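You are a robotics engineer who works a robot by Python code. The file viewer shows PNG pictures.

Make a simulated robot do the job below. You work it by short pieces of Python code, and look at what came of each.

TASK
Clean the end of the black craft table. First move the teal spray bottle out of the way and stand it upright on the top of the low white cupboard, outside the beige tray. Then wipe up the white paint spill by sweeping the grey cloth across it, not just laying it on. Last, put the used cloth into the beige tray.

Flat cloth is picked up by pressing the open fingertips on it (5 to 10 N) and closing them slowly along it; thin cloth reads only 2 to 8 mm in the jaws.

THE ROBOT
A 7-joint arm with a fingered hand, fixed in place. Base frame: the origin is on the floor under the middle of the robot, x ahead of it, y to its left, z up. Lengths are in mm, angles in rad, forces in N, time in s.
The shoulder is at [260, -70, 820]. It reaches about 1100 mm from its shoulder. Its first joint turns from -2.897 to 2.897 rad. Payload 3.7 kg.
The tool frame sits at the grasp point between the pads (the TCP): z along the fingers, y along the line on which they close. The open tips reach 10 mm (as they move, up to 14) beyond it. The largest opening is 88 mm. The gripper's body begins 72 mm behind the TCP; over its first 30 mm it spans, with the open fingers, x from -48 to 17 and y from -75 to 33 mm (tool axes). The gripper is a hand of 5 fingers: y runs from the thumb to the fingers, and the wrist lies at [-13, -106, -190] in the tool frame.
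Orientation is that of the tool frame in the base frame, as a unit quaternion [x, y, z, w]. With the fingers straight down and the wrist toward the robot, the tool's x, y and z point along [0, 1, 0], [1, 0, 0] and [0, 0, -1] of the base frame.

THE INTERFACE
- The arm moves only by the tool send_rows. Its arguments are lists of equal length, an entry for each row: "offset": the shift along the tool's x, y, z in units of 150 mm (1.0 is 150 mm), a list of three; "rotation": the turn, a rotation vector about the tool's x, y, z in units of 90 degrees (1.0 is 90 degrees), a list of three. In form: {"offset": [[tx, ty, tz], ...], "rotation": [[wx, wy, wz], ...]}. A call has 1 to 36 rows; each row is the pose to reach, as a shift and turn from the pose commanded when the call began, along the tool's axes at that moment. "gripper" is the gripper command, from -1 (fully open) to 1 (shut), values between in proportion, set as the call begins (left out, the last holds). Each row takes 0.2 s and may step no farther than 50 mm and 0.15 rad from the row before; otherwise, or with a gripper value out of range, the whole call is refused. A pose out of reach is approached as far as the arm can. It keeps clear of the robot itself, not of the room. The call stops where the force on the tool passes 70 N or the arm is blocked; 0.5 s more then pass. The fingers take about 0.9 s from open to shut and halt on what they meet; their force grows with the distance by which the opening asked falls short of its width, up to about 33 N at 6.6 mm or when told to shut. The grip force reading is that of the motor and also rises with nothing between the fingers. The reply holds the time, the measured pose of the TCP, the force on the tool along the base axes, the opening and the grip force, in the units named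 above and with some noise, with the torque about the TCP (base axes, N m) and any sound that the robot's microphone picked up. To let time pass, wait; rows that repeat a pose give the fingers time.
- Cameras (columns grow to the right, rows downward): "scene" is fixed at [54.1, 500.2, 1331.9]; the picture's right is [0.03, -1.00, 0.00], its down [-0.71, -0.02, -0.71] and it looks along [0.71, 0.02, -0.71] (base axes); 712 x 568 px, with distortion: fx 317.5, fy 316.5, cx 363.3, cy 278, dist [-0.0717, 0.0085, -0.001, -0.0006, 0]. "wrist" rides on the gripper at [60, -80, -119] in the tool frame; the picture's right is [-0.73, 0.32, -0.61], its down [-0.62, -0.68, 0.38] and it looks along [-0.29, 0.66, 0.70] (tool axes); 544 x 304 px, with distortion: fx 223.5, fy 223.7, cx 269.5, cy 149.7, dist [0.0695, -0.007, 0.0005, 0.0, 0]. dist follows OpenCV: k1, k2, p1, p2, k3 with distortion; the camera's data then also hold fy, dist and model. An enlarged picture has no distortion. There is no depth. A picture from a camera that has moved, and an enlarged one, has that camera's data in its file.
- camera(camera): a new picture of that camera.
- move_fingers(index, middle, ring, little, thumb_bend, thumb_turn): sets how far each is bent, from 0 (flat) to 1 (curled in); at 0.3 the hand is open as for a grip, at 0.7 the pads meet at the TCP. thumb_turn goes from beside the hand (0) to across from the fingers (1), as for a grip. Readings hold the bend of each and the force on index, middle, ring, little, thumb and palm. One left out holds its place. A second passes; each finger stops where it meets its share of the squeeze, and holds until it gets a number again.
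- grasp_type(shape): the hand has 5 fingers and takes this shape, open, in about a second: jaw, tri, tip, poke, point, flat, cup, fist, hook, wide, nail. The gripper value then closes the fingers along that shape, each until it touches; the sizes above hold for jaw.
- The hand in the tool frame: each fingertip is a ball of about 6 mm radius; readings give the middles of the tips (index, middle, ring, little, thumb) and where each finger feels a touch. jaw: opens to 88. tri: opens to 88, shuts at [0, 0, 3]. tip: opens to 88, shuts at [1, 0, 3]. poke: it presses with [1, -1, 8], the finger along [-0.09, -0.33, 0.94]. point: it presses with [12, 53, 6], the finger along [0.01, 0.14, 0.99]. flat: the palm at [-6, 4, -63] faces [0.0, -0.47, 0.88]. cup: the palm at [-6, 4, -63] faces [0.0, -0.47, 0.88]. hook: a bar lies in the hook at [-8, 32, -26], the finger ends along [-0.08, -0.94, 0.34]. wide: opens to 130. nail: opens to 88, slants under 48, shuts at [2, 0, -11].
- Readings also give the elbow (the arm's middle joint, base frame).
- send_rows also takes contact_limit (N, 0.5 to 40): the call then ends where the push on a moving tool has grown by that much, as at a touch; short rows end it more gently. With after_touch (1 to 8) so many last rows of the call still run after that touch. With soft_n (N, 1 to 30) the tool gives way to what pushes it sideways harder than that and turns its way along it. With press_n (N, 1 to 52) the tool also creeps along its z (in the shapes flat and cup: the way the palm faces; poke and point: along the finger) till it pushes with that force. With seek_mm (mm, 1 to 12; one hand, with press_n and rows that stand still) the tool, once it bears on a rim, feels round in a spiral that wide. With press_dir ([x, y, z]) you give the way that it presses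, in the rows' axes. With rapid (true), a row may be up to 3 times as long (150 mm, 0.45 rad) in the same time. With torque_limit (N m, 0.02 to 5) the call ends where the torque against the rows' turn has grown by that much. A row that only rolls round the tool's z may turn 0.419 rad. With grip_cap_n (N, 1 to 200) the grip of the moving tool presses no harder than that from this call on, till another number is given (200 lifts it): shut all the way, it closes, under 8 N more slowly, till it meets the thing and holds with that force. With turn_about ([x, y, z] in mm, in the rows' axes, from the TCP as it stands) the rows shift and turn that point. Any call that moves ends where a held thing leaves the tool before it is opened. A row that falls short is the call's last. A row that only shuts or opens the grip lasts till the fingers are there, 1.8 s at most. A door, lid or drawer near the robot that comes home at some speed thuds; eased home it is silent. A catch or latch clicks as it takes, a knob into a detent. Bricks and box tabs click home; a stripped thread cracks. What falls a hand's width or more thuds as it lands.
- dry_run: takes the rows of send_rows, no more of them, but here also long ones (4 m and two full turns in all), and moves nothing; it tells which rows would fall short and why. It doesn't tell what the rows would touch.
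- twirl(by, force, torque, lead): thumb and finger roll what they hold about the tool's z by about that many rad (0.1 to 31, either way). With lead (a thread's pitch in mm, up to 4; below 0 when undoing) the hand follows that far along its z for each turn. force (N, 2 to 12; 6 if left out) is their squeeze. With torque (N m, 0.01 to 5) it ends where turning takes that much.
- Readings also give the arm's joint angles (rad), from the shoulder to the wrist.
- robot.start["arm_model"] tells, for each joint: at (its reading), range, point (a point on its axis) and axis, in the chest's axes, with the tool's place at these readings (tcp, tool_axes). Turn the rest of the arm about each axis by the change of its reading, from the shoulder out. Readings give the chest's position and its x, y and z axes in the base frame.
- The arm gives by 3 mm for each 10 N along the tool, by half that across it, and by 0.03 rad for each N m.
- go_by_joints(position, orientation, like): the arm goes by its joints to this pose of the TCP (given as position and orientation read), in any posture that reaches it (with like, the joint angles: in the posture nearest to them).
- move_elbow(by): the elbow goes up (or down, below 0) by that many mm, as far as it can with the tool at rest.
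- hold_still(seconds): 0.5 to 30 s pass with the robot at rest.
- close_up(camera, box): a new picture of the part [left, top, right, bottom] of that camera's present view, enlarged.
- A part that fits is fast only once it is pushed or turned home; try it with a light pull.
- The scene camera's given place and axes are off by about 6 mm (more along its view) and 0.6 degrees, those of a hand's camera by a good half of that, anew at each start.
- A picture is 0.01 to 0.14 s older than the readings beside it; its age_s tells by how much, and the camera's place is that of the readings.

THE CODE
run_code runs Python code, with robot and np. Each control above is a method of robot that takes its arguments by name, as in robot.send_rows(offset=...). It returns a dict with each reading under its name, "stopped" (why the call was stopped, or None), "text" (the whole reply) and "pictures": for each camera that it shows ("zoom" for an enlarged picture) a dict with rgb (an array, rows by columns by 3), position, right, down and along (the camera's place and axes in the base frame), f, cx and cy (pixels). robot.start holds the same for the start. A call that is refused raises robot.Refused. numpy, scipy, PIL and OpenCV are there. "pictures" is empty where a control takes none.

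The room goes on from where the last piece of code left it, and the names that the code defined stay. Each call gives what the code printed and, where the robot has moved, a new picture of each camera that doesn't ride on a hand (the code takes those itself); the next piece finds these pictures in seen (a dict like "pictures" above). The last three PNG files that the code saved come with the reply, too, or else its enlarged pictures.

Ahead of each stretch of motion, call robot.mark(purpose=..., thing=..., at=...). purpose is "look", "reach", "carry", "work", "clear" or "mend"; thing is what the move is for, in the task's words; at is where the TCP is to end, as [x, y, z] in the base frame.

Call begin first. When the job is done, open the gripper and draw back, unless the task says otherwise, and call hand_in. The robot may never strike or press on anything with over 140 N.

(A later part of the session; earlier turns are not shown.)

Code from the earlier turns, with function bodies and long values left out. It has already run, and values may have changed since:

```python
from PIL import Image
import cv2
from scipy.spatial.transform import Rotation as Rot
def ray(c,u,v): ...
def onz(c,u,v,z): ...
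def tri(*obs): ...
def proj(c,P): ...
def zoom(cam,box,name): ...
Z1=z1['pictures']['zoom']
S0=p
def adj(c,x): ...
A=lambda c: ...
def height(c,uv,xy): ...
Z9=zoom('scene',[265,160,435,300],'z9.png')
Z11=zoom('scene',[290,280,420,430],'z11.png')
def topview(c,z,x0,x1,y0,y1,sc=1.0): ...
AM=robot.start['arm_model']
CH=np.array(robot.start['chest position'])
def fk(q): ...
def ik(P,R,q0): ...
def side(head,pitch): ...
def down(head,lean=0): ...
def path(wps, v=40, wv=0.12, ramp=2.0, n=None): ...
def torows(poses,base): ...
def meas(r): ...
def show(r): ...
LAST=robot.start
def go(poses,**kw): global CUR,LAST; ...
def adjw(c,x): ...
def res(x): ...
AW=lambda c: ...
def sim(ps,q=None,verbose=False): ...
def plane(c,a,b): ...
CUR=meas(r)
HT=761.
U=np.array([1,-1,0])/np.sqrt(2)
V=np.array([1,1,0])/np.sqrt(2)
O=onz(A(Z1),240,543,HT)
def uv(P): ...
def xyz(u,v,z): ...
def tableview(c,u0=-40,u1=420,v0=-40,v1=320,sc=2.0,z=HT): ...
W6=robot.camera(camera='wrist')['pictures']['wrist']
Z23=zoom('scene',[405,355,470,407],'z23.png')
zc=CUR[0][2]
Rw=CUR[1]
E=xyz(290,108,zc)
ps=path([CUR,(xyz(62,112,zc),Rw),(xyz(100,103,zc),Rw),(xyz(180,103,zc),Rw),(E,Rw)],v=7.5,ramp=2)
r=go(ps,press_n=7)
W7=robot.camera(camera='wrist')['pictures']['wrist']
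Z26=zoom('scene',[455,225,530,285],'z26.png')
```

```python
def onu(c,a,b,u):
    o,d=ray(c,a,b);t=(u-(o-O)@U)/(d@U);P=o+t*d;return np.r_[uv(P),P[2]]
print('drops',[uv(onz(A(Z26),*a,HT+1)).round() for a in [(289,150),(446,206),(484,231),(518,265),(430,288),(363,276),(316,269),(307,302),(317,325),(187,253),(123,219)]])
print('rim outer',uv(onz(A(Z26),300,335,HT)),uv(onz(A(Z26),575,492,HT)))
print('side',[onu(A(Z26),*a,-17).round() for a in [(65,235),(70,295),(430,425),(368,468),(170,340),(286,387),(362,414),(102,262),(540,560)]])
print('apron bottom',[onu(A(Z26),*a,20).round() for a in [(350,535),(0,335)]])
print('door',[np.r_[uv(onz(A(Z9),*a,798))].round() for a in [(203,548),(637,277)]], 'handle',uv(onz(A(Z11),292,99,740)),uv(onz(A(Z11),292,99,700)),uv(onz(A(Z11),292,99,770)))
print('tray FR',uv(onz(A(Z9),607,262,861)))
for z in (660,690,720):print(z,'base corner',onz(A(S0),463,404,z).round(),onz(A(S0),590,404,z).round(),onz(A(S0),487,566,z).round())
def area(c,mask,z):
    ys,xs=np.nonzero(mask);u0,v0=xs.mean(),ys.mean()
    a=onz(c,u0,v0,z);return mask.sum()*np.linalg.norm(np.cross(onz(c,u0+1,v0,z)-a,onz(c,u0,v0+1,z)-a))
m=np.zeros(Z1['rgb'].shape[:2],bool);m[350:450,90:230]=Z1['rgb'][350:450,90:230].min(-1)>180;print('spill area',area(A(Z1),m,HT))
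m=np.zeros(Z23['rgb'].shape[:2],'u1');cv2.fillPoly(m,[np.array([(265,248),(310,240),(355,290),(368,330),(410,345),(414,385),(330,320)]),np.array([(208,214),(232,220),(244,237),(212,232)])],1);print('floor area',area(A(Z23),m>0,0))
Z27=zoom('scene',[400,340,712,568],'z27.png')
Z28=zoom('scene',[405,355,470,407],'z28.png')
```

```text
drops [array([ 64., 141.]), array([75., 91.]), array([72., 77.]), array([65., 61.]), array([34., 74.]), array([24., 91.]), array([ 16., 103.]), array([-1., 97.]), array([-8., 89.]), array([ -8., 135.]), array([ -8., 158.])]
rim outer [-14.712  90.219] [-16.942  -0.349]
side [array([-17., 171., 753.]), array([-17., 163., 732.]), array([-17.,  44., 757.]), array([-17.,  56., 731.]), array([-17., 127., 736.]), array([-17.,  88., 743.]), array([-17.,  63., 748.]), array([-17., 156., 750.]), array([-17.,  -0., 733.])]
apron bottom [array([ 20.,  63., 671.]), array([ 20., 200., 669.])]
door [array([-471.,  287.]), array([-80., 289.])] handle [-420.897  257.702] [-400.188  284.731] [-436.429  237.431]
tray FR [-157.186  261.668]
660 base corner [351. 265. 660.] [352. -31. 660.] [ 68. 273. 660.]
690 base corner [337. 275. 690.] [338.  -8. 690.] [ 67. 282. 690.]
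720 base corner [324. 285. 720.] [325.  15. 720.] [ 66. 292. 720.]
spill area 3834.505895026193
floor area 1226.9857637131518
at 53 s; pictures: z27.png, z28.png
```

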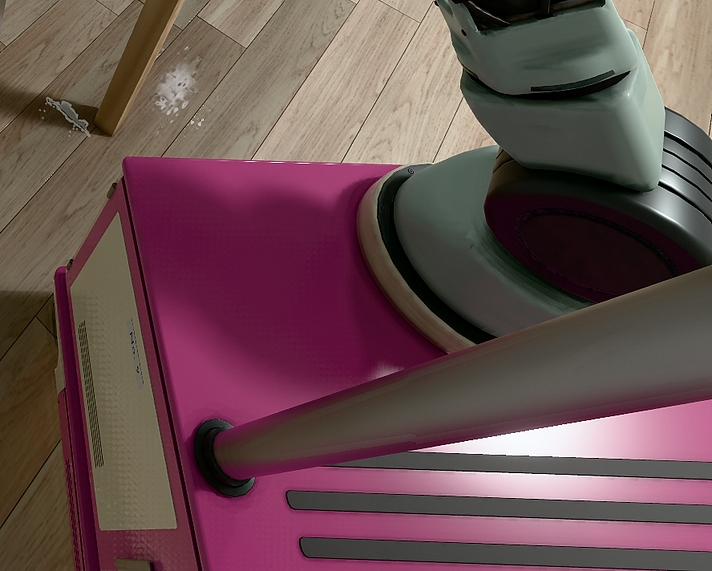

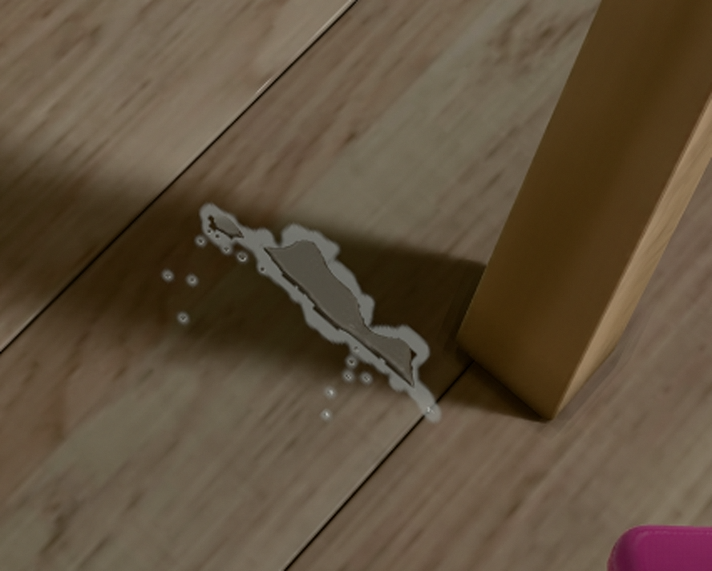

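```python
zc=CUR[0][2];Rw=CUR[1]
def flat(pts,z=None,R=None):return [(xyz(u,v,CUR[0][2] if z is None else z),CUR[1] if R is None else R) for u,v in pts]
robot.mark(purpose='work',thing='white paint spill',at=xyz(11,162,zc).tolist())
ps=path([CUR]+flat([(200,132),(120,146),(82,145),(78,110),(80,76)]),v=9,ramp=2);print(len(ps))
r=go(ps,press_n=7);print(uv(CUR[0]))
if not r['stopped']:
    ps=path([CUR]+flat([(68,69),(46,79),(30,98),(13,97),(11,125),(11,162)]),v=6.5,ramp=2);print(len(ps))
    r=go(ps,press_n=6);print(uv(CUR[0]),r['fingertips'])
W8=robot.camera(camera='wrist')['pictures']['wrist'];Image.fromarray(W8['rgb']).resize((1088,608)).save('w.png')
Z29=zoom('scene',[420,190,550,294],'z29.png')
```

```text
34
{'stopped': None, 'time': 60.4, 'position': [780.1, 72.0, 770.6], 'orientation': [0.925, 0.38, 0.003, 0.007], 'force': [2.4, 3.6, 8.0], 'wrist_torque': [0.03, 0.04, -0.01], 'width': 0.0, 'grip_force': 29.9, 'finger forces': [0.1, 0.1, 0.0, 0.0, 0.0, 0.0], 'joint angles': [-1.435, 0.731, -1.314, 2.131, 0.271, 0.454, 0.895], 'elbow': [344.7, 243.2, 1158.1]}
[80.539 75.804]
25
{'stopped': None, 'time': 66.2, 'position': [789.7, 180.5, 770.9], 'orientation': [0.925, 0.381, 0.003, 0.009], 'force': [-0.8, -2.5, 5.2], 'wrist_torque': [0.0, 0.05, 0.02], 'width': 0.0, 'grip_force': 29.5, 'finger forces': [0.0, 0.0, 0.0, 0.0, 0.1, 0.1], 'joint angles': [-1.511, 0.85, -1.29, 1.953, 0.307, 0.644, 1.025], 'elbow': [318.8, 285.6, 1118.4]}
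[ 10.606 159.313] [[5.0, -3.2, 1.1], [-8.9, -3.6, 2.2], [-22.8, -2.7, 0.0], [-35.7, -0.4, -9.2], [-0.6, -19.8, 2.8]]
at 68 s; pictures: scene, w.png, z29.png
```

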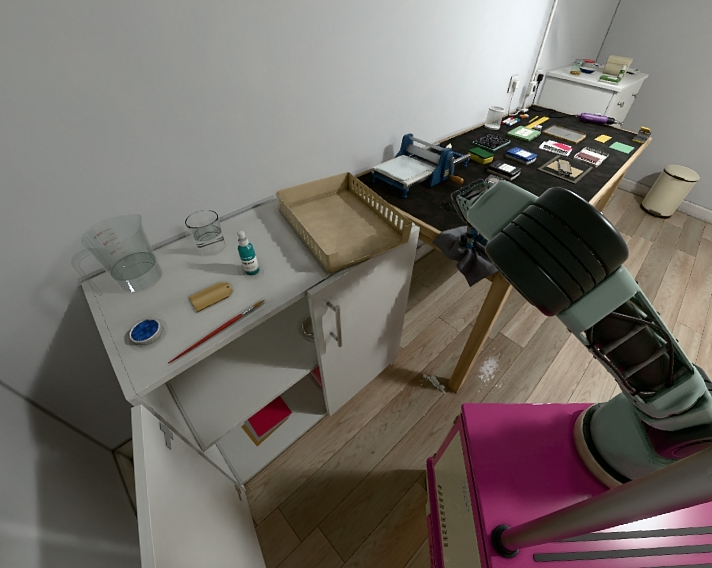

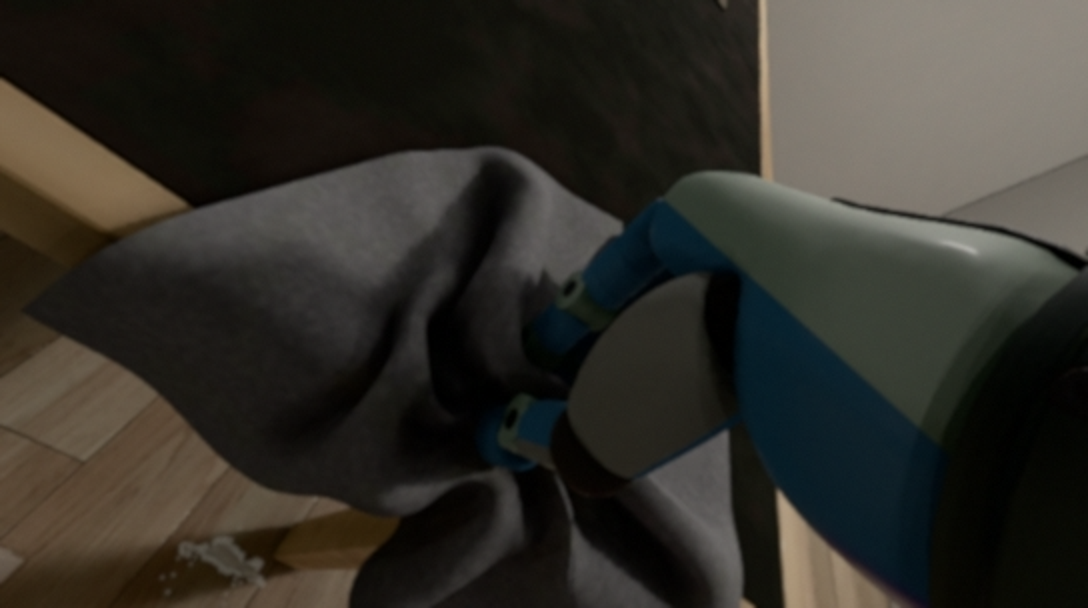

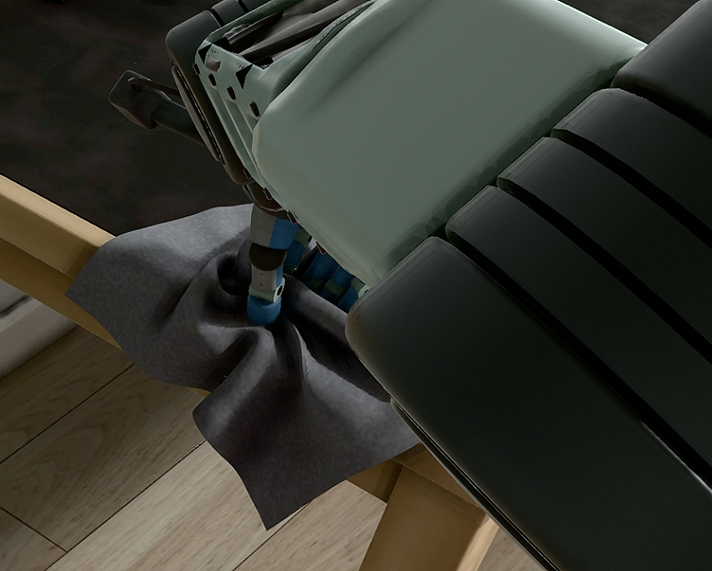

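```python
def toT(P):P=np.atleast_2d(P);return np.c_[(P-O)@U,(P-O)@V,P[:,2]]
def boxd(Q,lo,hi):return np.linalg.norm(np.maximum(0,np.maximum(np.array(lo)-Q,Q-np.array(hi))),axis=1)
OBS={'top':lambda P:boxd(toT(P),(-17,-22,728),(1600,750,761)),
 'apron':lambda P:boxd(toT(P),(18,12,668),(1600,720,730)),
 'leg':lambda P:boxd(toT(P),(17,10,0),(66,61,730)),
 'cup':lambda P:boxd(toT(P),(-875,285,0),(-78,720,802)),
 'handle':lambda P:boxd(toT(P),(-440,240,580),(-395,290,780)),
 'tray':lambda P:boxd(toT(P),(-410,258,798),(-105,660,863)),
 'base':lambda P:boxd(np.atleast_2d(P),(-350,-270,0),(352,268,660)),
 'skirt':lambda P:boxd(np.atleast_2d(P),(-400,-340,0),(410,340,330)),
 'mast':lambda P:boxd(np.atleast_2d(P),(90,215,660),(120,245,1400)),
 'floor':lambda P:np.atleast_2d(P)[:,2]}
def body(q):
    P,R,pts=fk(q);sh,el,wr=pts[1],pts[3],pts[5]
    return {'upper':(np.linspace(sh,el,12)[2:],60),'elbow':(el[None],82),'fore':(np.linspace(el,wr,12),55),'wrist':(np.linspace(wr,P+R@[-13,-45,-110],4),50),
     'cam':(np.array([P+R@[62,-82,-122]]),22),'hand':(np.array([P+R@t for t in [(5,30,-55),(-35,30,-60),(5,18,-25),(-35,18,-35),(0,-45,-50),(-35,15,-85),(5,15,-85)]]),12)}
def clear(q):
    out=[]
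    for n,(pp,rad) in body(q).items():
        for m,f in OBS.items():out.append((round(float(f(pp).min()-rad)),n,m))
    return sorted(out)
def sim2(ps,q=None,every=2):
    q=np.array(LAST['joint angles']) if q is None else q;worst={}
    for i,(P,R) in enumerate(ps):
        q,e=ik(P,R,q);c=clear(q)
        for d_,n,m in c:worst[(n,m)]=min(worst.get((n,m),1e9),d_)
        if every and (i%every==0 or i==len(ps)-1):print(i,toT(P)[0].round(),q.round(2),round(e,1),'el',toT(fk(q)[2][3])[0].round(),c[:3])
    print('worst',sorted((v,k) for k,v in worst.items())[:8])
    return q
Rs=down(-45,45)
psB=path([CUR,(xyz(-15,160,785),down(-45,12)),(xyz(-45,160,765),down(-45,35)),(xyz(-32,160,745),Rs)],v=20,wv=0.1)+path([(xyz(-30,160,745),Rs),(xyz(-30,60,745),Rs)],v=20)
qB=sim2(psB)
psC=path([(xyz(-30,60,745),Rs),(xyz(-100,80,680),down(-45,35)),(xyz(-100,110,400),down(-45,15)),(xyz(-30,125,120),down(-45,1)),(xyz(-5,125,15),down(-45,1))],v=40,wv=0.1)
qC=sim2(psC,qB)
print(robot.dry_run(**torows((psB[::3]+psC)[:36],CUR))['text'])
```

```text
0 [  7. 159. 773.] [-1.53  0.87 -1.31  1.96  0.3   0.64  1.04] 0.0 el [-404.  -99. 1113.] [(26, 'hand', 'top'), (31, 'cam', 'tray'), (57, 'hand', 'apron')]
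2 [-15. 160. 785.] [-1.66  0.99 -1.41  1.98  0.26  0.63  1.13] 0.0 el [-463. -108. 1069.] [(21, 'cam', 'tray'), (40, 'hand', 'top'), (65, 'wrist', 'tray')]
4 [-37. 160. 783.] [-1.76  1.17 -1.48  2.    0.23  0.63  1.23] 0.0 el [-520. -116. 1000.] [(14, 'cam', 'tray'), (41, 'hand', 'top'), (51, 'upper', 'mast')]
6 [-45. 160. 767.] [-1.81  1.36 -1.52  2.01  0.22  0.61  1.33] 0.0 el [-555. -119.  915.] [(14, 'cam', 'tray'), (33, 'upper', 'mast'), (34, 'hand', 'top')]
8 [-34. 160. 748.] [-1.81  1.54 -1.53  2.01  0.21  0.59  1.42] 0.0 el [-564. -115.  833.] [(16, 'hand', 'top'), (18, 'cam', 'tray'), (31, 'upper', 'mast')]
10 [-30. 156. 745.] [-1.81  1.56 -1.53  2.03  0.21  0.58  1.43] 0.0 el [-564. -115.  821.] [(11, 'hand', 'top'), (25, 'cam', 'tray'), (31, 'upper', 'mast')]
12 [-30. 127. 745.] [-1.85  1.56 -1.52  2.11  0.21  0.53  1.42] 0.0 el [-575. -130.  824.] [(11, 'hand', 'top'), (18, 'upper', 'mast'), (52, 'cam', 'tray')]
14 [-30.  93. 745.] [-1.89  1.55 -1.52  2.2   0.22  0.49  1.42] 0.0 el [-586. -148.  827.] [(3, 'upper', 'mast'), (11, 'hand', 'top'), (58, 'hand', 'apron')]
16 [-30.  64. 745.] [-1.93  1.55 -1.51  2.28  0.22  0.45  1.41] 0.0 el [-595. -162.  830.] [(-10, 'upper', 'mast'), (11, 'hand', 'top'), (55, 'elbow', 'mast')]
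17 [-30.  60. 745.] [-1.94  1.54 -1.51  2.29  0.22  0.44  1.41] 0.0 el [-596. -165.  830.] [(-12, 'upper', 'mast'), (11, 'hand', 'top'), (54, 'elbow', 'mast')]
worst [(-12, ('upper', 'mast')), (11, ('hand', 'top')), (14, ('cam', 'tray')), (41, ('cam', 'cup')), (54, ('elbow', 'mast')), (56, ('fore', 'tray')), (57, ('hand', 'apron')), (57, ('hand', 'leg'))]
0 [-38.  62. 739.] [-1.95  1.54 -1.5   2.28  0.23  0.46  1.42] 0.0 el [-598. -169.  833.] [(-15, 'upper', 'mast'), (15, 'hand', 'top'), (52, 'elbow', 'mast')]
2 [-88.  76. 695.] [-2.    1.49 -1.42  2.22  0.28  0.56  1.44] 0.0 el [-608. -191.  852.] [(-33, 'upper', 'mast'), (44, 'elbow', 'mast'), (60, 'hand', 'top')]
4 [-123.   90.  627.] [-1.99  1.48 -1.3   2.15  0.36  0.6   1.49] 0.0 el [-608. -190.  852.] [(-32, 'upper', 'mast'), (44, 'elbow', 'mast'), (71, 'fore', 'mast')]
6 [-128.   99.  549.] [-1.93  1.5  -1.16  2.1   0.46  0.55  1.52] 0.0 el [-595. -163.  839.] [(-10, 'upper', 'mast'), (54, 'elbow', 'mast'), (68, 'fore', 'base')]
8 [-117.  105.  472.] [-1.82  1.53 -1.03  2.04  0.53  0.46  1.53] 0.0 el [-570. -124.  819.] [(23, 'upper', 'mast'), (53, 'fore', 'base'), (75, 'elbow', 'mast')]
10 [-99. 110. 396.] [-1.7   1.57 -0.91  1.96  0.59  0.36  1.52] 0.0 el [-536.  -81.  796.] [(47, 'fore', 'base'), (63, 'upper', 'mast'), (82, 'upper', 'base')]
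12 [-80. 116. 320.] [-1.58  1.65 -0.83  1.85  0.63  0.29  1.52] 0.0 el [-497.  -48.  757.] [(47, 'fore', 'base'), (54, 'upper', 'base'), (70, 'hand', 'leg')]
14 [-61. 120. 244.] [-1.47  1.74 -0.76  1.71  0.65  0.23  1.52] 0.0 el [-452.  -22.  714.] [(19, 'upper', 'base'), (42, 'elbow', 'base'), (45, 'fore', 'base')]
16 [-42. 124. 168.] [-1.36  1.84 -0.71  1.55  0.67  0.21  1.51] 0.0 el [-403.   -7.  666.] [(-24, 'upper', 'base'), (10, 'elbow', 'base'), (31, 'hand', 'leg')]
18 [-23. 125.  91.] [-1.28  1.98 -0.72  1.34  0.68  0.23  1.54] 0.0 el [-358.  -14.  605.] [(-45, 'upper', 'base'), (-7, 'elbow', 'base'), (19, 'hand', 'leg')]
20 [ -7. 125.  25.] [-1.1   2.06 -0.61  1.11 -0.1   0.27  2.21] 0.1 el [-288.   -9.  571.] [(-31, 'upper', 'base'), (17, 'hand', 'leg'), (25, 'elbow', 'base')]
21 [ -5. 125.  15.] [-1.05  2.06 -0.56  1.07 -0.34  0.29  2.38] 0.0 el [-270.   -6.  570.] [(-25, 'upper', 'base'), (17, 'hand', 'leg'), (28, 'hand', 'floor')]
worst [(-51, ('upper', 'base')), (-35, ('upper', 'mast')), (-11, ('elbow', 'base')), (15, ('hand', 'top')), (16, ('fore', 'base')), (17, ('hand', 'leg')), (28, ('hand', 'floor')), (36, ('wrist', 'leg'))]
every row is in reach
fingertips at the last pose, as now bent (base frame): [[757.0, 173.0, 12.0], [748.0, 162.0, 11.0], [739.0, 151.0, 13.0], [731.0, 141.0, 23.0], [742.0, 180.0, 10.0]]
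at 68 s; pictures: scene
```

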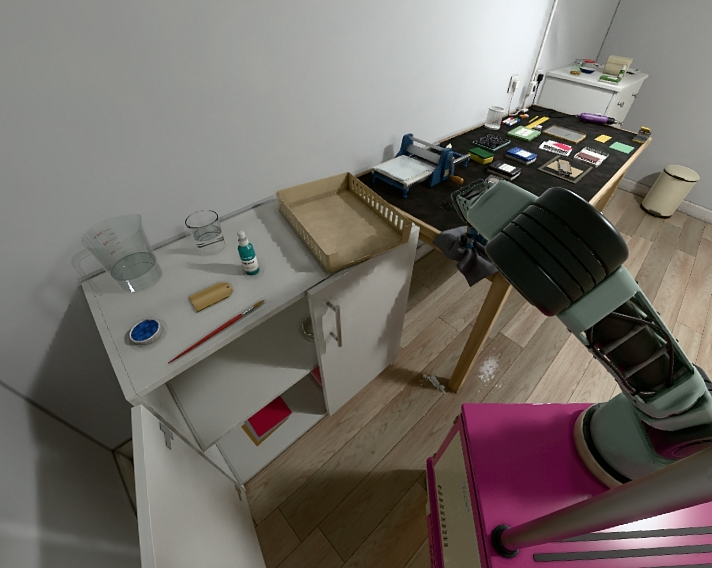

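```python
def raise_elbow(q,P,R,steps=200):
    q=q.copy();out=[]
    for k in range(steps):
        J=np.zeros((6,7));ez=np.zeros(7);p0,r0,pt0=fk(q)
        for j in range(7):
            dq=q.copy();dq[j]+=1e-4;p1,r1,pt1=fk(dq)
            J[:,j]=np.r_[p1-p0,300*Rot.from_matrix(r1@r0.T).as_rotvec()]/1e-4;ez[j]=(pt1[3][2]-pt0[3][2])/1e-4
        n=np.linalg.svd(J)[2][-1];g=n@ez
        if abs(g)<2:break
        q,e=ik(P,R,q+0.03*n*np.sign(g));out.append(q.copy())
    return out
q0=np.array(LAST['joint angles']);qs=raise_elbow(q0,*CUR,steps=110)
for q in qs[::8]+[qs[-1]]:print(q.round(2),fk(q)[2][3].round(),clear(q)[:2])
qU=qs[-1]
Rs=down(-45,40)
psB=path([CUR,(xyz(-15,155,783),down(-45,10)),(xyz(-45,148,760),down(-45,30)),(xyz(-36,145,725),Rs)],v=20,wv=0.1)+path([(xyz(-36,145,725),Rs),(xyz(-36,65,725),Rs)],v=20)
qB=sim2(psB,qU,3)
psC=path([(xyz(-36,65,725),Rs),(xyz(-100,90,660),down(-45,28)),(xyz(-90,130,400),down(-45,10)),(xyz(-30,130,120),down(-45,1)),(xyz(-5,125,15),down(-45,1))],v=40,wv=0.1)
qC=sim2(psC,qB)
```

```text
[-1.51  0.84 -1.28  1.95  0.29  0.64  1.04] [ 323.  283. 1121.] [(23, 'hand', 'top'), (34, 'cam', 'tray')]
[-1.47  0.77 -1.19  1.95  0.13  0.62  1.18] [ 331.  261. 1143.] [(23, 'hand', 'top'), (34, 'cam', 'tray')]
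[-1.43  0.71 -1.11  1.95 -0.03  0.62  1.32] [ 342.  239. 1162.] [(23, 'hand', 'top'), (34, 'cam', 'tray')]
[-1.37  0.65 -1.01  1.95 -0.18  0.63  1.45] [ 353.  216. 1179.] [(23, 'hand', 'top'), (34, 'cam', 'tray')]
[-1.3   0.59 -0.89  1.95 -0.32  0.65  1.58] [ 365.  193. 1193.] [(23, 'hand', 'top'), (34, 'cam', 'tray')]
[-1.22  0.54 -0.77  1.95 -0.46  0.67  1.69] [ 378.  169. 1205.] [(23, 'hand', 'top'), (34, 'cam', 'tray')]
[-1.12  0.5  -0.63  1.95 -0.58  0.71  1.79] [ 392.  146. 1214.] [(23, 'hand', 'top'), (34, 'cam', 'tray')]
[-1.    0.46 -0.47  1.95 -0.68  0.75  1.88] [ 406.  124. 1221.] [(23, 'hand', 'top'), (34, 'cam', 'tray')]
[-0.87  0.44 -0.31  1.95 -0.77  0.8   1.95] [ 420.  102. 1225.] [(23, 'hand', 'top'), (34, 'cam', 'tray')]
[-0.74  0.43 -0.15  1.95 -0.85  0.84  2.01] [ 434.   82. 1227.] [(23, 'hand', 'top'), (34, 'cam', 'tray')]
[-0.66  0.43 -0.04  1.95 -0.89  0.87  2.04] [ 443.   69. 1228.] [(23, 'hand', 'top'), (34, 'cam', 'tray')]
0 [  6. 159. 773.] [-0.68  0.42 -0.05  1.96 -0.91  0.89  2.07] 0.0 el [-160. -165. 1229.] [(26, 'hand', 'top'), (31, 'cam', 'tray'), (57, 'hand', 'apron')]
3 [-34. 152. 782.] [-0.86  0.44 -0.08  2.01 -1.12  1.09  2.35] 0.0 el [-203. -155. 1224.] [(23, 'cam', 'tray'), (39, 'hand', 'top'), (70, 'wrist', 'tray')]
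6 [-42. 147. 744.] [-0.99  0.6  -0.14  2.05 -1.29  1.27  2.62] 0.0 el [-243. -101. 1182.] [(16, 'hand', 'top'), (28, 'cam', 'tray'), (54, 'cam', 'cup')]
9 [-36. 141. 725.] [-1.02  0.66 -0.16  2.07 -1.34  1.31  2.7 ] 0.0 el [-255.  -80. 1162.] [(9, 'hand', 'top'), (42, 'cam', 'tray'), (50, 'hand', 'apron')]
12 [-36.  97. 725.] [-1.03  0.62 -0.17  2.19 -1.35  1.31  2.78] 0.0 el [-255.  -96. 1176.] [(9, 'hand', 'top'), (50, 'hand', 'apron'), (58, 'hand', 'leg')]
15 [-36.  65. 725.] [-1.04  0.59 -0.17  2.27 -1.36  1.3   2.83] 0.0 el [-255. -108. 1186.] [(9, 'hand', 'top'), (50, 'hand', 'apron'), (50, 'hand', 'leg')]
worst [(9, ('hand', 'top')), (23, ('cam', 'tray')), (50, ('hand', 'apron')), (50, ('hand', 'leg')), (54, ('cam', 'cup')), (68, ('fore', 'tray')), (70, ('wrist', 'tray')), (73, ('wrist', 'top'))]
0 [-43.  68. 719.] [-1.05  0.59 -0.15  2.27 -1.34  1.29  2.83] 0.0 el [-257. -106. 1184.] [(16, 'hand', 'top'), (54, 'hand', 'apron'), (54, 'hand', 'leg')]
2 [-92.  86. 672.] [-1.04  0.65 -0.08  2.2  -1.24  1.2   2.82] 0.0 el [-265.  -87. 1167.] [(64, 'hand', 'top'), (95, 'hand', 'apron'), (98, 'hand', 'leg')]
4 [-120.  105.  600.] [-1.03  0.77 -0.03  2.12 -1.22  1.1   2.87] 0.0 el [-271.  -46. 1124.] [(96, 'cam', 'cup'), (104, 'hand', 'top'), (120, 'hand', 'apron')]
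6 [-117.  118.  522.] [-0.98  0.92 -0.03  2.06 -1.27  0.98  2.94] 0.0 el [-264.   -4. 1071.] [(83, 'cam', 'cup'), (114, 'hand', 'leg'), (124, 'fore', 'cup')]
8 [-101.  127.  444.] [-0.94  1.06 -0.04  1.98 -1.34  0.85  3.  ] 0.0 el [-251.   30. 1013.] [(74, 'cam', 'cup'), (94, 'hand', 'leg'), (116, 'fore', 'cup')]
10 [-82. 132. 366.] [-1.06  1.23 -0.25  1.89 -1.27  0.58  3.  ] 0.0 el [-299.   46.  938.] [(69, 'cam', 'cup'), (75, 'hand', 'leg'), (111, 'fore', 'cup')]
12 [-65. 134. 288.] [-1.09  1.41 -0.34  1.77 -1.21  0.43  3.  ] 0.0 el [-315.   56.  857.] [(58, 'hand', 'leg'), (67, 'cam', 'cup'), (102, 'wrist', 'leg')]
14 [-49. 133. 210.] [-1.06  1.57 -0.36  1.62 -1.18  0.36  3.  ] 0.0 el [-301.   60.  781.] [(43, 'hand', 'leg'), (68, 'cam', 'cup'), (82, 'wrist', 'leg')]
16 [-33. 130. 132.] [-0.99  1.72 -0.34  1.44 -1.18  0.34  2.99] 0.0 el [-267.   56.  711.] [(28, 'hand', 'leg'), (52, 'upper', 'base'), (62, 'wrist', 'leg')]
18 [-14. 127.  54.] [-0.9   1.89 -0.3   1.21 -1.16  0.4   2.91] 0.0 el [-225.   37.  637.] [(19, 'hand', 'leg'), (24, 'upper', 'base'), (45, 'wrist', 'leg')]
20 [ -5. 125.  15.] [-0.85  1.98 -0.27  1.07 -1.14  0.45  2.85] 0.0 el [-201.   20.  599.] [(10, 'upper', 'base'), (17, 'hand', 'leg'), (28, 'hand', 'floor')]
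worst [(10, ('upper', 'base')), (16, ('hand', 'top')), (17, ('hand', 'leg')), (28, ('hand', 'floor')), (36, ('wrist', 'leg')), (54, ('hand', 'apron')), (67, ('cam', 'cup')), (74, ('wrist', 'floor'))]
at 68 s; pictures: none, as the robot has not moved
```

```python
P8,R8=meas(LAST)
def ontoolx(c,a,b,x):
    o,d=ray(c,a,b);o=R8.T@(o-P8);d=R8.T@d;return o+d*(x-o[0])/d[0]
for n,a,x in [('DIP',(527,342),12),('PIP',(570,293),14),('MCP',(680,215),18),('MCPback',(700,175),12)]:print(n,ontoolx(AW(W8),a[0]/2,a[1]/2,x).round())
for k in (40,56,len(qs)-1):
  for hd in(-45,-25):
    print('start',k,fk(qs[k])[2][3].round(),'hd',hd)
    qB=sim2(psB,qs[k],0);print(qB.round(2))
    psC=path([(xyz(-36,65,725),Rs),(xyz(-100,90,660),down(-35,25)),(xyz(-85,130,400),down(-20,8)),(xyz(-30,135,130),down(hd,1)),(xyz(-5,135,15),down(hd,1))],v=40,wv=0.1)
    qC=sim2(psC,qB,0);print(qC.round(2),toT(fk(qC)[2][3]).round())
```

```text
DIP [ 12.  -2. -17.]
PIP [ 14.   7. -34.]
MCP [ 18.   4. -73.]
MCPback [ 12.  30. -70.]
start 40 [ 378.  169. 1205.] hd -45
worst [(9, ('hand', 'top')), (23, ('cam', 'tray')), (36, ('upper', 'mast')), (43, ('elbow', 'mast')), (50, ('hand', 'apron')), (50, ('hand', 'leg')), (54, ('cam', 'cup')), (68, ('fore', 'tray'))]
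[-1.8   1.03 -1.14  2.27 -0.83  0.61  2.41]
worst [(-12, ('upper', 'base')), (15, ('hand', 'top')), (27, ('hand', 'leg')), (28, ('hand', 'floor')), (30, ('elbow', 'mast')), (32, ('upper', 'mast')), (39, ('fore', 'base')), (42, ('wrist', 'leg'))]
[-0.98  2.03 -0.47  1.03 -0.61  0.35  2.54] [[-245.    5.  580.]]
start 40 [ 378.  169. 1205.] hd -25
worst [(9, ('hand', 'top')), (23, ('cam', 'tray')), (36, ('upper', 'mast')), (43, ('elbow', 'mast')), (50, ('hand', 'apron')), (50, ('hand', 'leg')), (54, ('cam', 'cup')), (68, ('fore', 'tray'))]
[-1.8   1.03 -1.14  2.27 -0.83  0.61  2.41]
worst [(-55, ('upper', 'base')), (-16, ('elbow', 'base')), (11, ('fore', 'base')), (15, ('hand', 'top')), (27, ('wrist', 'leg')), (28, ('hand', 'floor')), (30, ('elbow', 'mast')), (32, ('upper', 'mast'))]
[-1.07  2.06 -0.56  1.15  1.57 -0.16  0.19] [[-275.   -7.  570.]]
start 56 [ 406.  124. 1221.] hd -45
worst [(9, ('hand', 'top')), (23, ('cam', 'tray')), (50, ('hand', 'apron')), (50, ('hand', 'leg')), (54, ('cam', 'cup')), (68, ('fore', 'tray')), (70, ('wrist', 'tray')), (73, ('wrist', 'top'))]
[-1.49  0.72 -0.71  2.27 -1.2   0.98  2.73]
worst [(4, ('upper', 'base')), (15, ('hand', 'top')), (18, ('fore', 'base')), (27, ('hand', 'leg')), (28, ('hand', 'floor')), (42, ('wrist', 'leg')), (53, ('hand', 'apron')), (53, ('upper', 'mast'))]
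[-0.89  2.   -0.34  1.03 -0.95  0.42  2.73] [[-215.   15.  592.]]
start 56 [ 406.  124. 1221.] hd -25
worst [(9, ('hand', 'top')), (23, ('cam', 'tray')), (50, ('hand', 'apron')), (50, ('hand', 'leg')), (54, ('cam', 'cup')), (68, ('fore', 'tray')), (70, ('wrist', 'tray')), (73, ('wrist', 'top'))]
[-1.49  0.72 -0.71  2.27 -1.2   0.98  2.73]
worst [(-60, ('upper', 'base')), (-29, ('elbow', 'base')), (-2, ('fore', 'base')), (15, ('hand', 'top')), (27, ('wrist', 'leg')), (28, ('hand', 'floor')), (33, ('hand', 'leg')), (53, ('hand', 'apron'))]
[-1.07  2.06 -0.56  1.15  1.57 -0.16  0.19] [[-275.   -7.  570.]]
start 77 [ 443.   69. 1228.] hd -45
worst [(9, ('hand', 'top')), (23, ('cam', 'tray')), (50, ('hand', 'apron')), (50, ('hand', 'leg')), (54, ('cam', 'cup')), (68, ('fore', 'tray')), (70, ('wrist', 'tray')), (73, ('wrist', 'top'))]
[-1.04  0.59 -0.17  2.27 -1.36  1.3   2.83]
worst [(-82, ('elbow', 'top')), (-63, ('elbow', 'leg')), (-62, ('elbow', 'apron')), (-60, ('upper', 'top')), (-55, ('fore', 'top')), (-41, ('upper', 'leg')), (-40, ('upper', 'apron')), (-36, ('fore', 'leg'))]
[-0.35  2.01  0.41  1.03 -1.97  0.96  2.82] [[-32. -18. 586.]]
start 77 [ 443.   69. 1228.] hd -25
worst [(9, ('hand', 'top')), (23, ('cam', 'tray')), (50, ('hand', 'apron')), (50, ('hand', 'leg')), (54, ('cam', 'cup')), (68, ('fore', 'tray')), (70, ('wrist', 'tray')), (73, ('wrist', 'top'))]
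[-1.04  0.59 -0.17  2.27 -1.36  1.3   2.83]
worst [(-82, ('elbow', 'top')), (-60, ('upper', 'top')), (-55, ('fore', 'top')), (-50, ('elbow', 'leg')), (-49, ('elbow', 'apron')), (-28, ('upper', 'leg')), (-27, ('upper', 'apron')), (-23, ('fore', 'leg'))]
[-0.38  1.97  0.28  1.15 -2.24  0.84  2.87] [[-35.  -7. 602.]]
at 68 s; pictures: none, as the robot has not moved
```

```python
import time
AX=[np.array(a)/np.linalg.norm(a) for a in AM['axis']];PT=[np.array(p_)+CH for p_ in AM['point']];AT=np.array(AM['at']);LO,HI=np.array(AM['range']).T
KK=[np.array([[0,-a[2],a[1]],[a[2],0,-a[0]],[-a[1],a[0],0]]) for a in AX];KK2=[k@k for k in KK]
TC=np.array(AM['tcp'])+CH;TA=np.array(AM['tool_axes']).T;I3=np.eye(3)
def fkj(q):
    R=I3;t=np.zeros(3);pts=[];axs=[]
    for i in range(7):
        pw=R@PT[i]+t;pts.append(pw);axs.append(R@AX[i]);d=q[i]-AT[i]
        R=R@(I3+np.sin(d)*KK[i]+(1-np.cos(d))*KK2[i]);t=pw-R@PT[i]
    P=R@TC+t;pts=np.array(pts);axs=np.array(axs)
    return P,R@TA,pts,np.r_[np.cross(axs,P-pts).T,300*axs.T]
def fk(q):return fkj(q)[:3]
def ik(P,R,q):
    q=q.copy()
    for it in range(40):
        p_,r_,_,J=fkj(q);E=R@r_.T
        e=np.r_[P-p_,150*np.array([E[2,1]-E[1,2],E[0,2]-E[2,0],E[1,0]-E[0,1]])];n=np.linalg.norm(e)
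        if n<0.3:break
        if n>20:e=e*20/n
        dq=J.T@np.linalg.solve(J@J.T+4*np.eye(6),e)
        bad=((q+dq>HI)|(q+dq<LO))
        if bad.any():
            J=J*(~bad);dq=J.T@np.linalg.solve(J@J.T+4*np.eye(6),e)
        q=np.clip(q+dq,LO,HI)
    return q,n
q=np.array([-0.744,0.822,-1.009,1.663,0.38,0.492,0.583])
for pts_ in ([(330,113),(170,128),(46,126)],[(46,126),(100,103),(288,111)],[(288,111),(82,145),(80,76)],[(80,76),(13,97),(11,159)]):
    for P,R in path(flat(pts_),v=20):q,e=ik(P,R,q)
    print(q.round(3),fk(q)[2][3].round())
print(LAST['joint angles'])
Rs=down(-45,32)
def mkB():return path([CUR,(xyz(-14,155,779),down(-45,8)),(xyz(-40,150,760),down(-45,24)),(xyz(-33,150,732),Rs)],v=20,wv=0.1)+path([(xyz(-28,150,732),Rs),(xyz(-28,66,732),Rs)],v=20)
psB=mkB()
for k in (40,48,56,64,77):
    qB=sim2(psB,qs[k],0);print(k,qB.round(2),toT(fk(qB)[2][3]).round())
```

```text
[-1.476  0.827 -1.315  2.024  0.345  0.568  0.921] [ 333.  275. 1128.]
[-0.848  0.799 -1.049  1.755  0.357  0.468  0.633] [ 518.  168. 1131.]
[-1.438  0.75  -1.324  2.128  0.307  0.46   0.863] [ 343.  247. 1155.]
[-1.516  0.87  -1.306  1.952  0.346  0.648  0.993] [ 320.  291. 1112.]
[-1.511, 0.85, -1.29, 1.953, 0.307, 0.644, 1.025]
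worst [(-3, ('hand', 'top')), (23, ('cam', 'tray')), (43, ('hand', 'apron')), (43, ('hand', 'leg')), (44, ('elbow', 'mast')), (51, ('cam', 'cup')), (54, ('upper', 'mast')), (65, ('wrist', 'top'))]
40 [-1.75  0.91 -1.14  2.28 -0.82  0.57  2.33] [[-477. -147. 1094.]]
worst [(-3, ('hand', 'top')), (23, ('cam', 'tray')), (43, ('hand', 'apron')), (43, ('hand', 'leg')), (51, ('cam', 'cup')), (65, ('wrist', 'top')), (66, ('fore', 'tray')), (70, ('wrist', 'tray'))]
48 [-1.63  0.75 -0.95  2.28 -1.04  0.73  2.53] [[-415. -144. 1145.]]
worst [(-3, ('hand', 'top')), (23, ('cam', 'tray')), (43, ('hand', 'apron')), (43, ('hand', 'leg')), (51, ('cam', 'cup')), (65, ('wrist', 'top')), (66, ('fore', 'tray')), (70, ('wrist', 'tray'))]
56 [-1.45  0.63 -0.71  2.28 -1.18  0.9   2.64] [[-351. -141. 1180.]]
worst [(-3, ('hand', 'top')), (23, ('cam', 'tray')), (43, ('hand', 'apron')), (43, ('hand', 'leg')), (51, ('cam', 'cup')), (65, ('wrist', 'top')), (66, ('fore', 'tray')), (70, ('wrist', 'tray'))]
64 [-1.27  0.56 -0.49  2.28 -1.26  1.02  2.7 ] [[-299. -138. 1197.]]
worst [(-3, ('hand', 'top')), (23, ('cam', 'tray')), (43, ('hand', 'apron')), (43, ('hand', 'leg')), (51, ('cam', 'cup')), (65, ('wrist', 'top')), (66, ('fore', 'tray')), (70, ('wrist', 'tray'))]
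77 [-0.99  0.51 -0.16  2.28 -1.34  1.18  2.74] [[-235. -134. 1208.]]
at 68 s; pictures: none, as the robot has not moved
```

```python
def run(ps,q):
    Q=[]
    for P,R in ps:q,e=ik(P,R,q);Q.append((q,e))
    return Q
def score(Q):
    w_=1e9
    for q,e in Q[2::2]+[Q[-1]]:
        for d_,n,m in clear(q)[:8]:
            if n=='hand' or (n=='wrist' and m=='leg'):continue
            w_=min(w_,d_+(30 if (n,m)==('upper','base') else 0))
        w_=min(w_,(2.95-abs(q[6]))*400,(2.06-q[1])*1000,100-50*e)
    return w_
QB={k:run(psB,qs[k])[-1][0] for k in (48,52,56,60,64,70)}
def mkC(x):
    return path([(xyz(-28,66,732),Rs),(xyz(x[0],x[1],650),down(x[2],x[3])),(xyz(x[4],x[5],380),down(x[6],x[7])),(xyz(-25,137,130),down(x[8],2)),(xyz(-8,137,15),down(x[8],1))],v=40,wv=0.1)
rng=np.random.default_rng(0)
lo=np.array([-130,70,-55,10,-130,100,-60,-10,-60]);hi=np.array([-70,130,-15,35,-40,150,-10,25,-35])
best=[];t0=time.time()
while time.time()-t0<45:
    x=lo+(hi-lo)*rng.random(9) if len(best)<60 or rng.random()<.2 else np.clip(sorted(best,key=lambda b:-b[0])[rng.integers(4)][1]+(hi-lo)*0.08*rng.standard_normal(9),lo,hi)
    ps=mkC(x);sc=[score(run(ps,QB[k])) for k in (52,58 if 0 else 60,70)]
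    best.append((min(sc),x,sc))
print(len(best))
for b in sorted(best,key=lambda b:-b[0])[:6]:print(round(b[0]),b[1].round(),np.round(b[2]))
```

```text
245
31 [-104.  121.  -52.   23.  -93.  150.  -58.   -6.  -59.] [31. 35. 34.]
31 [-108.  126.  -51.   28.  -75.  150.  -60.  -10.  -60.] [31 33 33]
31 [-107.  122.  -50.   28.  -72.  143.  -60.  -10.  -60.] [31. 37. 33.]
31 [-108.  126.  -52.   29.  -77.  144.  -60.  -10.  -60.] [31. 37. 35.]
31 [-104.  113.  -53.   25. -102.  150.  -56.   -7.  -60.] [31. 37. 33.]
31 [-105.  117.  -48.   29.  -75.  150.  -60.  -10.  -59.] [31. 37. 32.]
at 68 s; pictures: none, as the robot has not moved
```

```python
xb=np.array([-100,115,-50,24,-85,145,-57,0,-58.])
for k in (52,60,70):
    print('k',k,fk(qs[k])[2][3].round());q=sim2(mkC(xb),QB[k],every=2 if k==60 else 0);print(q.round(2),toT(fk(q)[2][3]).round())
print(robot.dry_run(**torows((psB[::3]+mkC(xb))[:36],CUR))['text'])
```

```text
k 52 [ 399.  135. 1218.]
worst [(2, ('upper', 'base')), (3, ('hand', 'top')), (24, ('hand', 'leg')), (28, ('hand', 'floor')), (40, ('cam', 'cup')), (45, ('hand', 'apron')), (54, ('wrist', 'leg')), (69, ('wrist', 'top'))]
[-0.87  2.01 -0.33  0.93 -0.6   0.54  2.56] [[-207.   12.  585.]]
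k 60 [ 413.  113. 1223.]
0 [-34.  70. 726.] [-1.36  0.6  -0.58  2.26 -1.2   0.96  2.66] 0.2 el [-326. -135. 1186.] [(3, 'hand', 'top'), (45, 'hand', 'apron'), (46, 'hand', 'leg')]
2 [-78.  99. 683.] [-1.34  0.69 -0.49  2.15 -1.03  0.96  2.62] 0.0 el [-340. -106. 1158.] [(46, 'hand', 'top'), (78, 'cam', 'tray'), (79, 'hand', 'apron')]
4 [-111.  125.  619.] [-1.28  0.8  -0.4   2.04 -0.9   0.92  2.61] 0.0 el [-345.  -68. 1119.] [(64, 'cam', 'cup'), (79, 'fore', 'tray'), (84, 'wrist', 'tray')]
6 [-117.  140.  544.] [-1.21  0.91 -0.35  1.97 -0.84  0.8   2.64] 0.0 el [-335.  -28. 1074.] [(48, 'cam', 'cup'), (83, 'fore', 'cup'), (86, 'fore', 'tray')]
8 [-106.  145.  468.] [-1.12  1.03 -0.31  1.92 -0.83  0.65  2.66] 0.0 el [-315.    9. 1024.] [(41, 'cam', 'cup'), (76, 'fore', 'cup'), (81, 'wrist', 'cup')]
10 [-88. 145. 393.] [-1.04  1.16 -0.28  1.85 -0.82  0.52  2.68] 0.0 el [-286.   40.  970.] [(40, 'cam', 'cup'), (75, 'fore', 'cup'), (80, 'wrist', 'cup')]
12 [-68. 143. 318.] [-1.01  1.32 -0.29  1.75 -0.83  0.45  2.72] 0.0 el [-278.   60.  899.] [(41, 'cam', 'cup'), (65, 'hand', 'leg'), (76, 'fore', 'cup')]
14 [-49. 140. 243.] [-0.99  1.48 -0.3   1.61 -0.83  0.43  2.75] 0.0 el [-268.   69.  823.] [(44, 'cam', 'cup'), (48, 'hand', 'leg'), (78, 'fore', 'cup')]
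16 [-32. 138. 168.] [-0.95  1.64 -0.3   1.44 -0.82  0.45  2.76] 0.0 el [-250.   66.  747.] [(35, 'hand', 'leg'), (46, 'cam', 'cup'), (72, 'upper', 'base')]
18 [-19. 137.  92.] [-0.89  1.81 -0.27  1.23 -0.81  0.5   2.73] 0.0 el [-222.   50.  671.] [(27, 'hand', 'leg'), (40, 'upper', 'base'), (47, 'cam', 'cup')]
20 [ -9. 137.  25.] [-0.82  1.97 -0.24  0.98 -0.8   0.57  2.67] 0.2 el [-191.   21.  601.] [(13, 'upper', 'base'), (24, 'hand', 'leg'), (38, 'hand', 'floor')]
21 [ -8. 137.  15.] [-0.81  2.   -0.24  0.93 -0.8   0.59  2.65] 0.3 el [-186.   15.  591.] [(8, 'upper', 'base'), (24, 'hand', 'leg'), (28, 'hand', 'floor')]
worst [(3, ('hand', 'top')), (8, ('upper', 'base')), (24, ('hand', 'leg')), (28, ('hand', 'floor')), (40, ('cam', 'cup')), (45, ('hand', 'apron')), (54, ('wrist', 'leg')), (69, ('wrist', 'top'))]
[-0.81  2.   -0.24  0.93 -0.8   0.59  2.65] [[-186.   15.  591.]]
k 70 [ 431.   87. 1227.]
worst [(3, ('hand', 'top')), (15, ('upper', 'base')), (23, ('hand', 'leg')), (28, ('hand', 'floor')), (40, ('cam', 'cup')), (45, ('hand', 'apron')), (54, ('wrist', 'leg')), (69, ('wrist', 'top'))]
[-0.73  1.98 -0.11  0.93 -1.02  0.65  2.74] [[-159.   17.  595.]]
every row is in reach
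fingertips at the last pose, as now bent (base frame): [[765.0, 183.0, 12.0], [754.0, 175.0, 11.0], [742.0, 166.0, 13.0], [732.0, 158.0, 23.0], [751.0, 193.0, 10.0]]
at 68 s; pictures: scene
```

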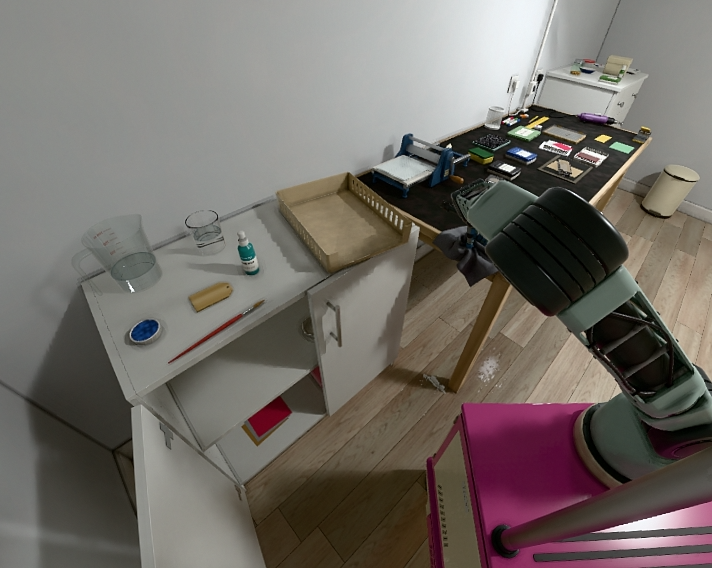

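```python
robot.mark(purpose='mend',thing='white paint pushed over the table edge',at=xyz(-33,148,733).tolist())
r=robot.move_elbow(by=105);show(r);LAST=r;CUR=meas(r)
ps=path([CUR,(xyz(-14,154,779),down(-45,8)),(xyz(-39,148,760),down(-45,24)),(xyz(-34,148,733),Rs)],v=14,wv=0.08)
q=sim2(ps,every=0);print(len(ps),q.round(2))
if r['elbow'][2]>1210:
    r=go(ps);print(uv(CUR[0]))
    W9=robot.camera(camera='wrist')['pictures']['wrist'];Image.fromarray(W9['rgb']).resize((1088,608)).save('w.png')
    Z30=zoom('scene',[410,200,540,304],'z30.png')
```

```text
{'stopped': None, 'time': 69.6, 'position': [789.9, 180.6, 771.0], 'orientation': [0.925, 0.38, 0.003, 0.009], 'force': [-1.2, -2.5, 6.9], 'wrist_torque': [-0.01, 0.05, 0.02], 'width': 0.0, 'grip_force': 29.7, 'finger forces': [0.1, 0.0, 0.1, 0.0, 0.0, 0.1], 'joint angles': [-1.063, 0.476, -0.555, 1.953, -0.628, 0.733, 1.833], 'elbow': [399.7, 133.6, 1217.7]}
worst [(3, ('hand', 'top')), (24, ('cam', 'tray')), (48, ('hand', 'apron')), (53, ('cam', 'cup')), (68, ('fore', 'tray')), (71, ('wrist', 'top')), (71, ('wrist', 'tray')), (74, ('hand', 'leg'))]
10 [-1.45  0.75 -0.77  2.05 -1.02  0.87  2.43]
{'stopped': None, 'time': 72.4, 'position': [749.4, 206.2, 731.6], 'orientation': [0.887, 0.368, 0.107, 0.257], 'force': [-4.0, 3.9, 3.8], 'wrist_torque': [-0.08, -0.03, -0.05], 'width': 0.0, 'grip_force': 30.3, 'finger forces': [0.0, 0.0, 0.1, 0.0, 0.0, 0.1], 'joint angles': [-1.435, 0.74, -0.737, 2.054, -1.04, 0.897, 2.457], 'elbow': [333.7, 261.6, 1141.1]}
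[-34. 148.]
at 74 s; pictures: scene, w.png, z30.png
```

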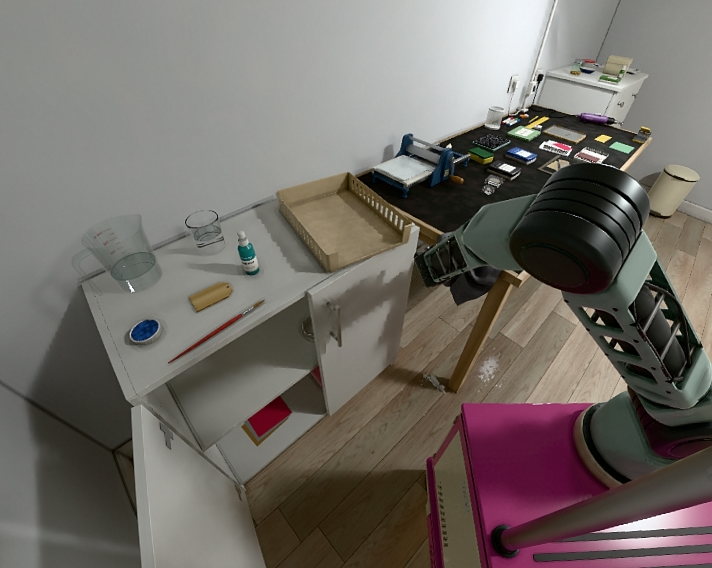

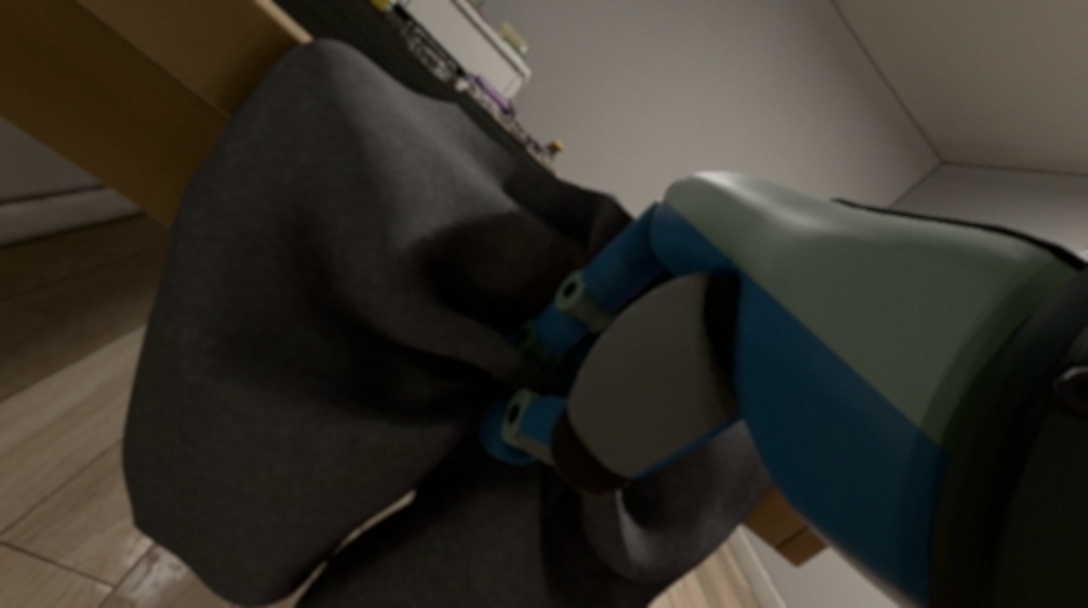

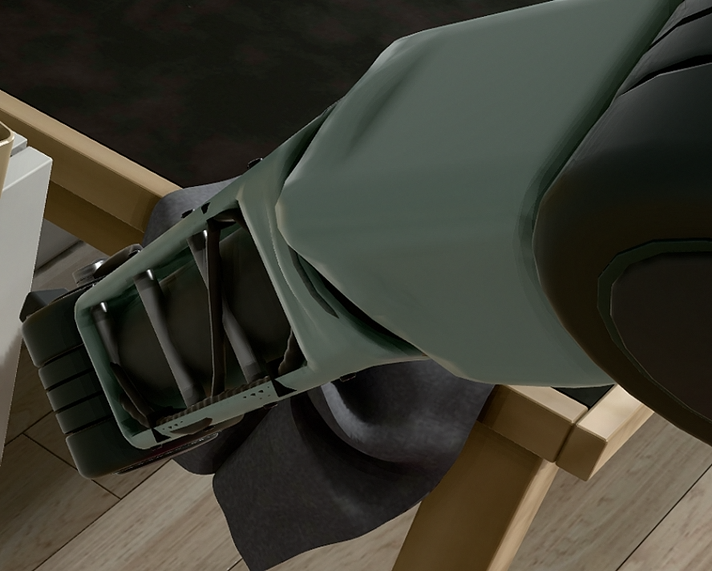

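```python
CUR=meas(r);Pc,Rc=CUR
ps=path([CUR,(Pc-V*84+[0,0,-2],Rc)],v=7,ramp=2);print(len(ps))
r=go(ps,press_n=5,press_dir=(Rc.T@U).tolist());print(toT(CUR[0]),r['fingertips'])
W10=robot.camera(camera='wrist')['pictures']['wrist'];Image.fromarray(W10['rgb']).resize((1088,608)).save('w.png')
def mkC(x):
    return path([CUR,(xyz(x[0],x[1],650),down(x[2],x[3])),(xyz(x[4],x[5],380),down(x[6],x[7])),(xyz(-25,137,130),down(x[8],2)),(xyz(-8,137,15),down(x[8],1))],v=40,wv=0.1)
q=sim2(mkC(xb))
```

```text
15
{'stopped': None, 'time': 79.2, 'position': [689.7, 147.0, 728.6], 'orientation': [0.887, 0.369, 0.107, 0.257], 'force': [-1.0, 5.7, -1.1], 'wrist_torque': [-0.06, 0.0, -0.03], 'width': 0.0, 'grip_force': 29.9, 'finger forces': [0.0, 0.0, 0.1, 0.0, 0.0, 0.0], 'joint angles': [-1.534, 0.668, -0.794, 2.281, -1.138, 0.85, 2.618], 'elbow': [301.5, 241.7, 1165.1]}
[[-36.416  64.914 728.6  ]] [[5.8, -2.2, 1.3], [-10.2, -1.7, 3.7], [-22.8, -2.7, 0.0], [-35.7, -0.4, -9.2], [-0.2, -17.9, 0.7]]
0 [-42.  69. 723.] [-1.53  0.68 -0.77  2.26 -1.1   0.85  2.61] 0.2 el [-379. -139. 1164.] [(11, 'hand', 'top'), (51, 'hand', 'apron'), (51, 'hand', 'leg')]
2 [-82. 100. 679.] [-1.47  0.75 -0.66  2.14 -0.92  0.87  2.54] 0.0 el [-384. -111. 1139.] [(51, 'hand', 'top'), (79, 'cam', 'tray'), (83, 'hand', 'apron')]
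4 [-112.  128.  614.] [-1.39  0.85 -0.55  2.03 -0.78  0.83  2.52] 0.0 el [-382.  -73. 1102.] [(61, 'cam', 'cup'), (78, 'fore', 'tray'), (83, 'wrist', 'tray')]
6 [-116.  141.  539.] [-1.3   0.96 -0.47  1.97 -0.72  0.72  2.54] 0.0 el [-368.  -33. 1059.] [(46, 'cam', 'cup'), (82, 'fore', 'cup'), (87, 'fore', 'tray')]
8 [-105.  146.  464.] [-1.2   1.07 -0.41  1.91 -0.68  0.59  2.55] 0.0 el [-345.    5. 1011.] [(40, 'cam', 'cup'), (76, 'fore', 'cup'), (81, 'wrist', 'cup')]
10 [-87. 145. 389.] [-1.1   1.19 -0.37  1.85 -0.67  0.46  2.56] 0.0 el [-312.   37.  959.] [(40, 'cam', 'cup'), (75, 'fore', 'cup'), (80, 'wrist', 'cup')]
12 [-68. 143. 315.] [-1.07  1.34 -0.37  1.75 -0.66  0.4   2.59] 0.0 el [-304.   56.  887.] [(42, 'cam', 'cup'), (64, 'hand', 'leg'), (77, 'fore', 'cup')]
14 [-49. 140. 241.] [-1.04  1.5  -0.37  1.61 -0.66  0.39  2.62] 0.0 el [-292.   64.  813.] [(44, 'cam', 'cup'), (48, 'hand', 'leg'), (78, 'fore', 'cup')]
16 [-32. 138. 166.] [-1.    1.66 -0.37  1.44 -0.65  0.41  2.64] 0.0 el [-272.   60.  738.] [(35, 'hand', 'leg'), (46, 'cam', 'cup'), (65, 'upper', 'base')]
18 [-19. 137.  91.] [-0.95  1.83 -0.35  1.22 -0.64  0.46  2.62] 0.0 el [-243.   45.  664.] [(27, 'hand', 'leg'), (33, 'upper', 'base'), (47, 'cam', 'cup')]
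20 [ -9. 137.  24.] [-0.87  1.99 -0.32  0.97 -0.63  0.54  2.58] 0.2 el [-210.   18.  596.] [(7, 'upper', 'base'), (24, 'hand', 'leg'), (38, 'hand', 'floor')]
21 [ -8. 137.  15.] [-0.86  2.01 -0.32  0.93 -0.63  0.55  2.57] 0.2 el [-204.   12.  586.] [(3, 'upper', 'base'), (24, 'hand', 'leg'), (28, 'hand', 'floor')]
worst [(3, ('upper', 'base')), (11, ('hand', 'top')), (24, ('hand', 'leg')), (28, ('hand', 'floor')), (40, ('cam', 'cup')), (51, ('hand', 'apron')), (54, ('wrist', 'leg')), (74, ('wrist', 'floor'))]
at 80 s; pictures: scene, w.png
```

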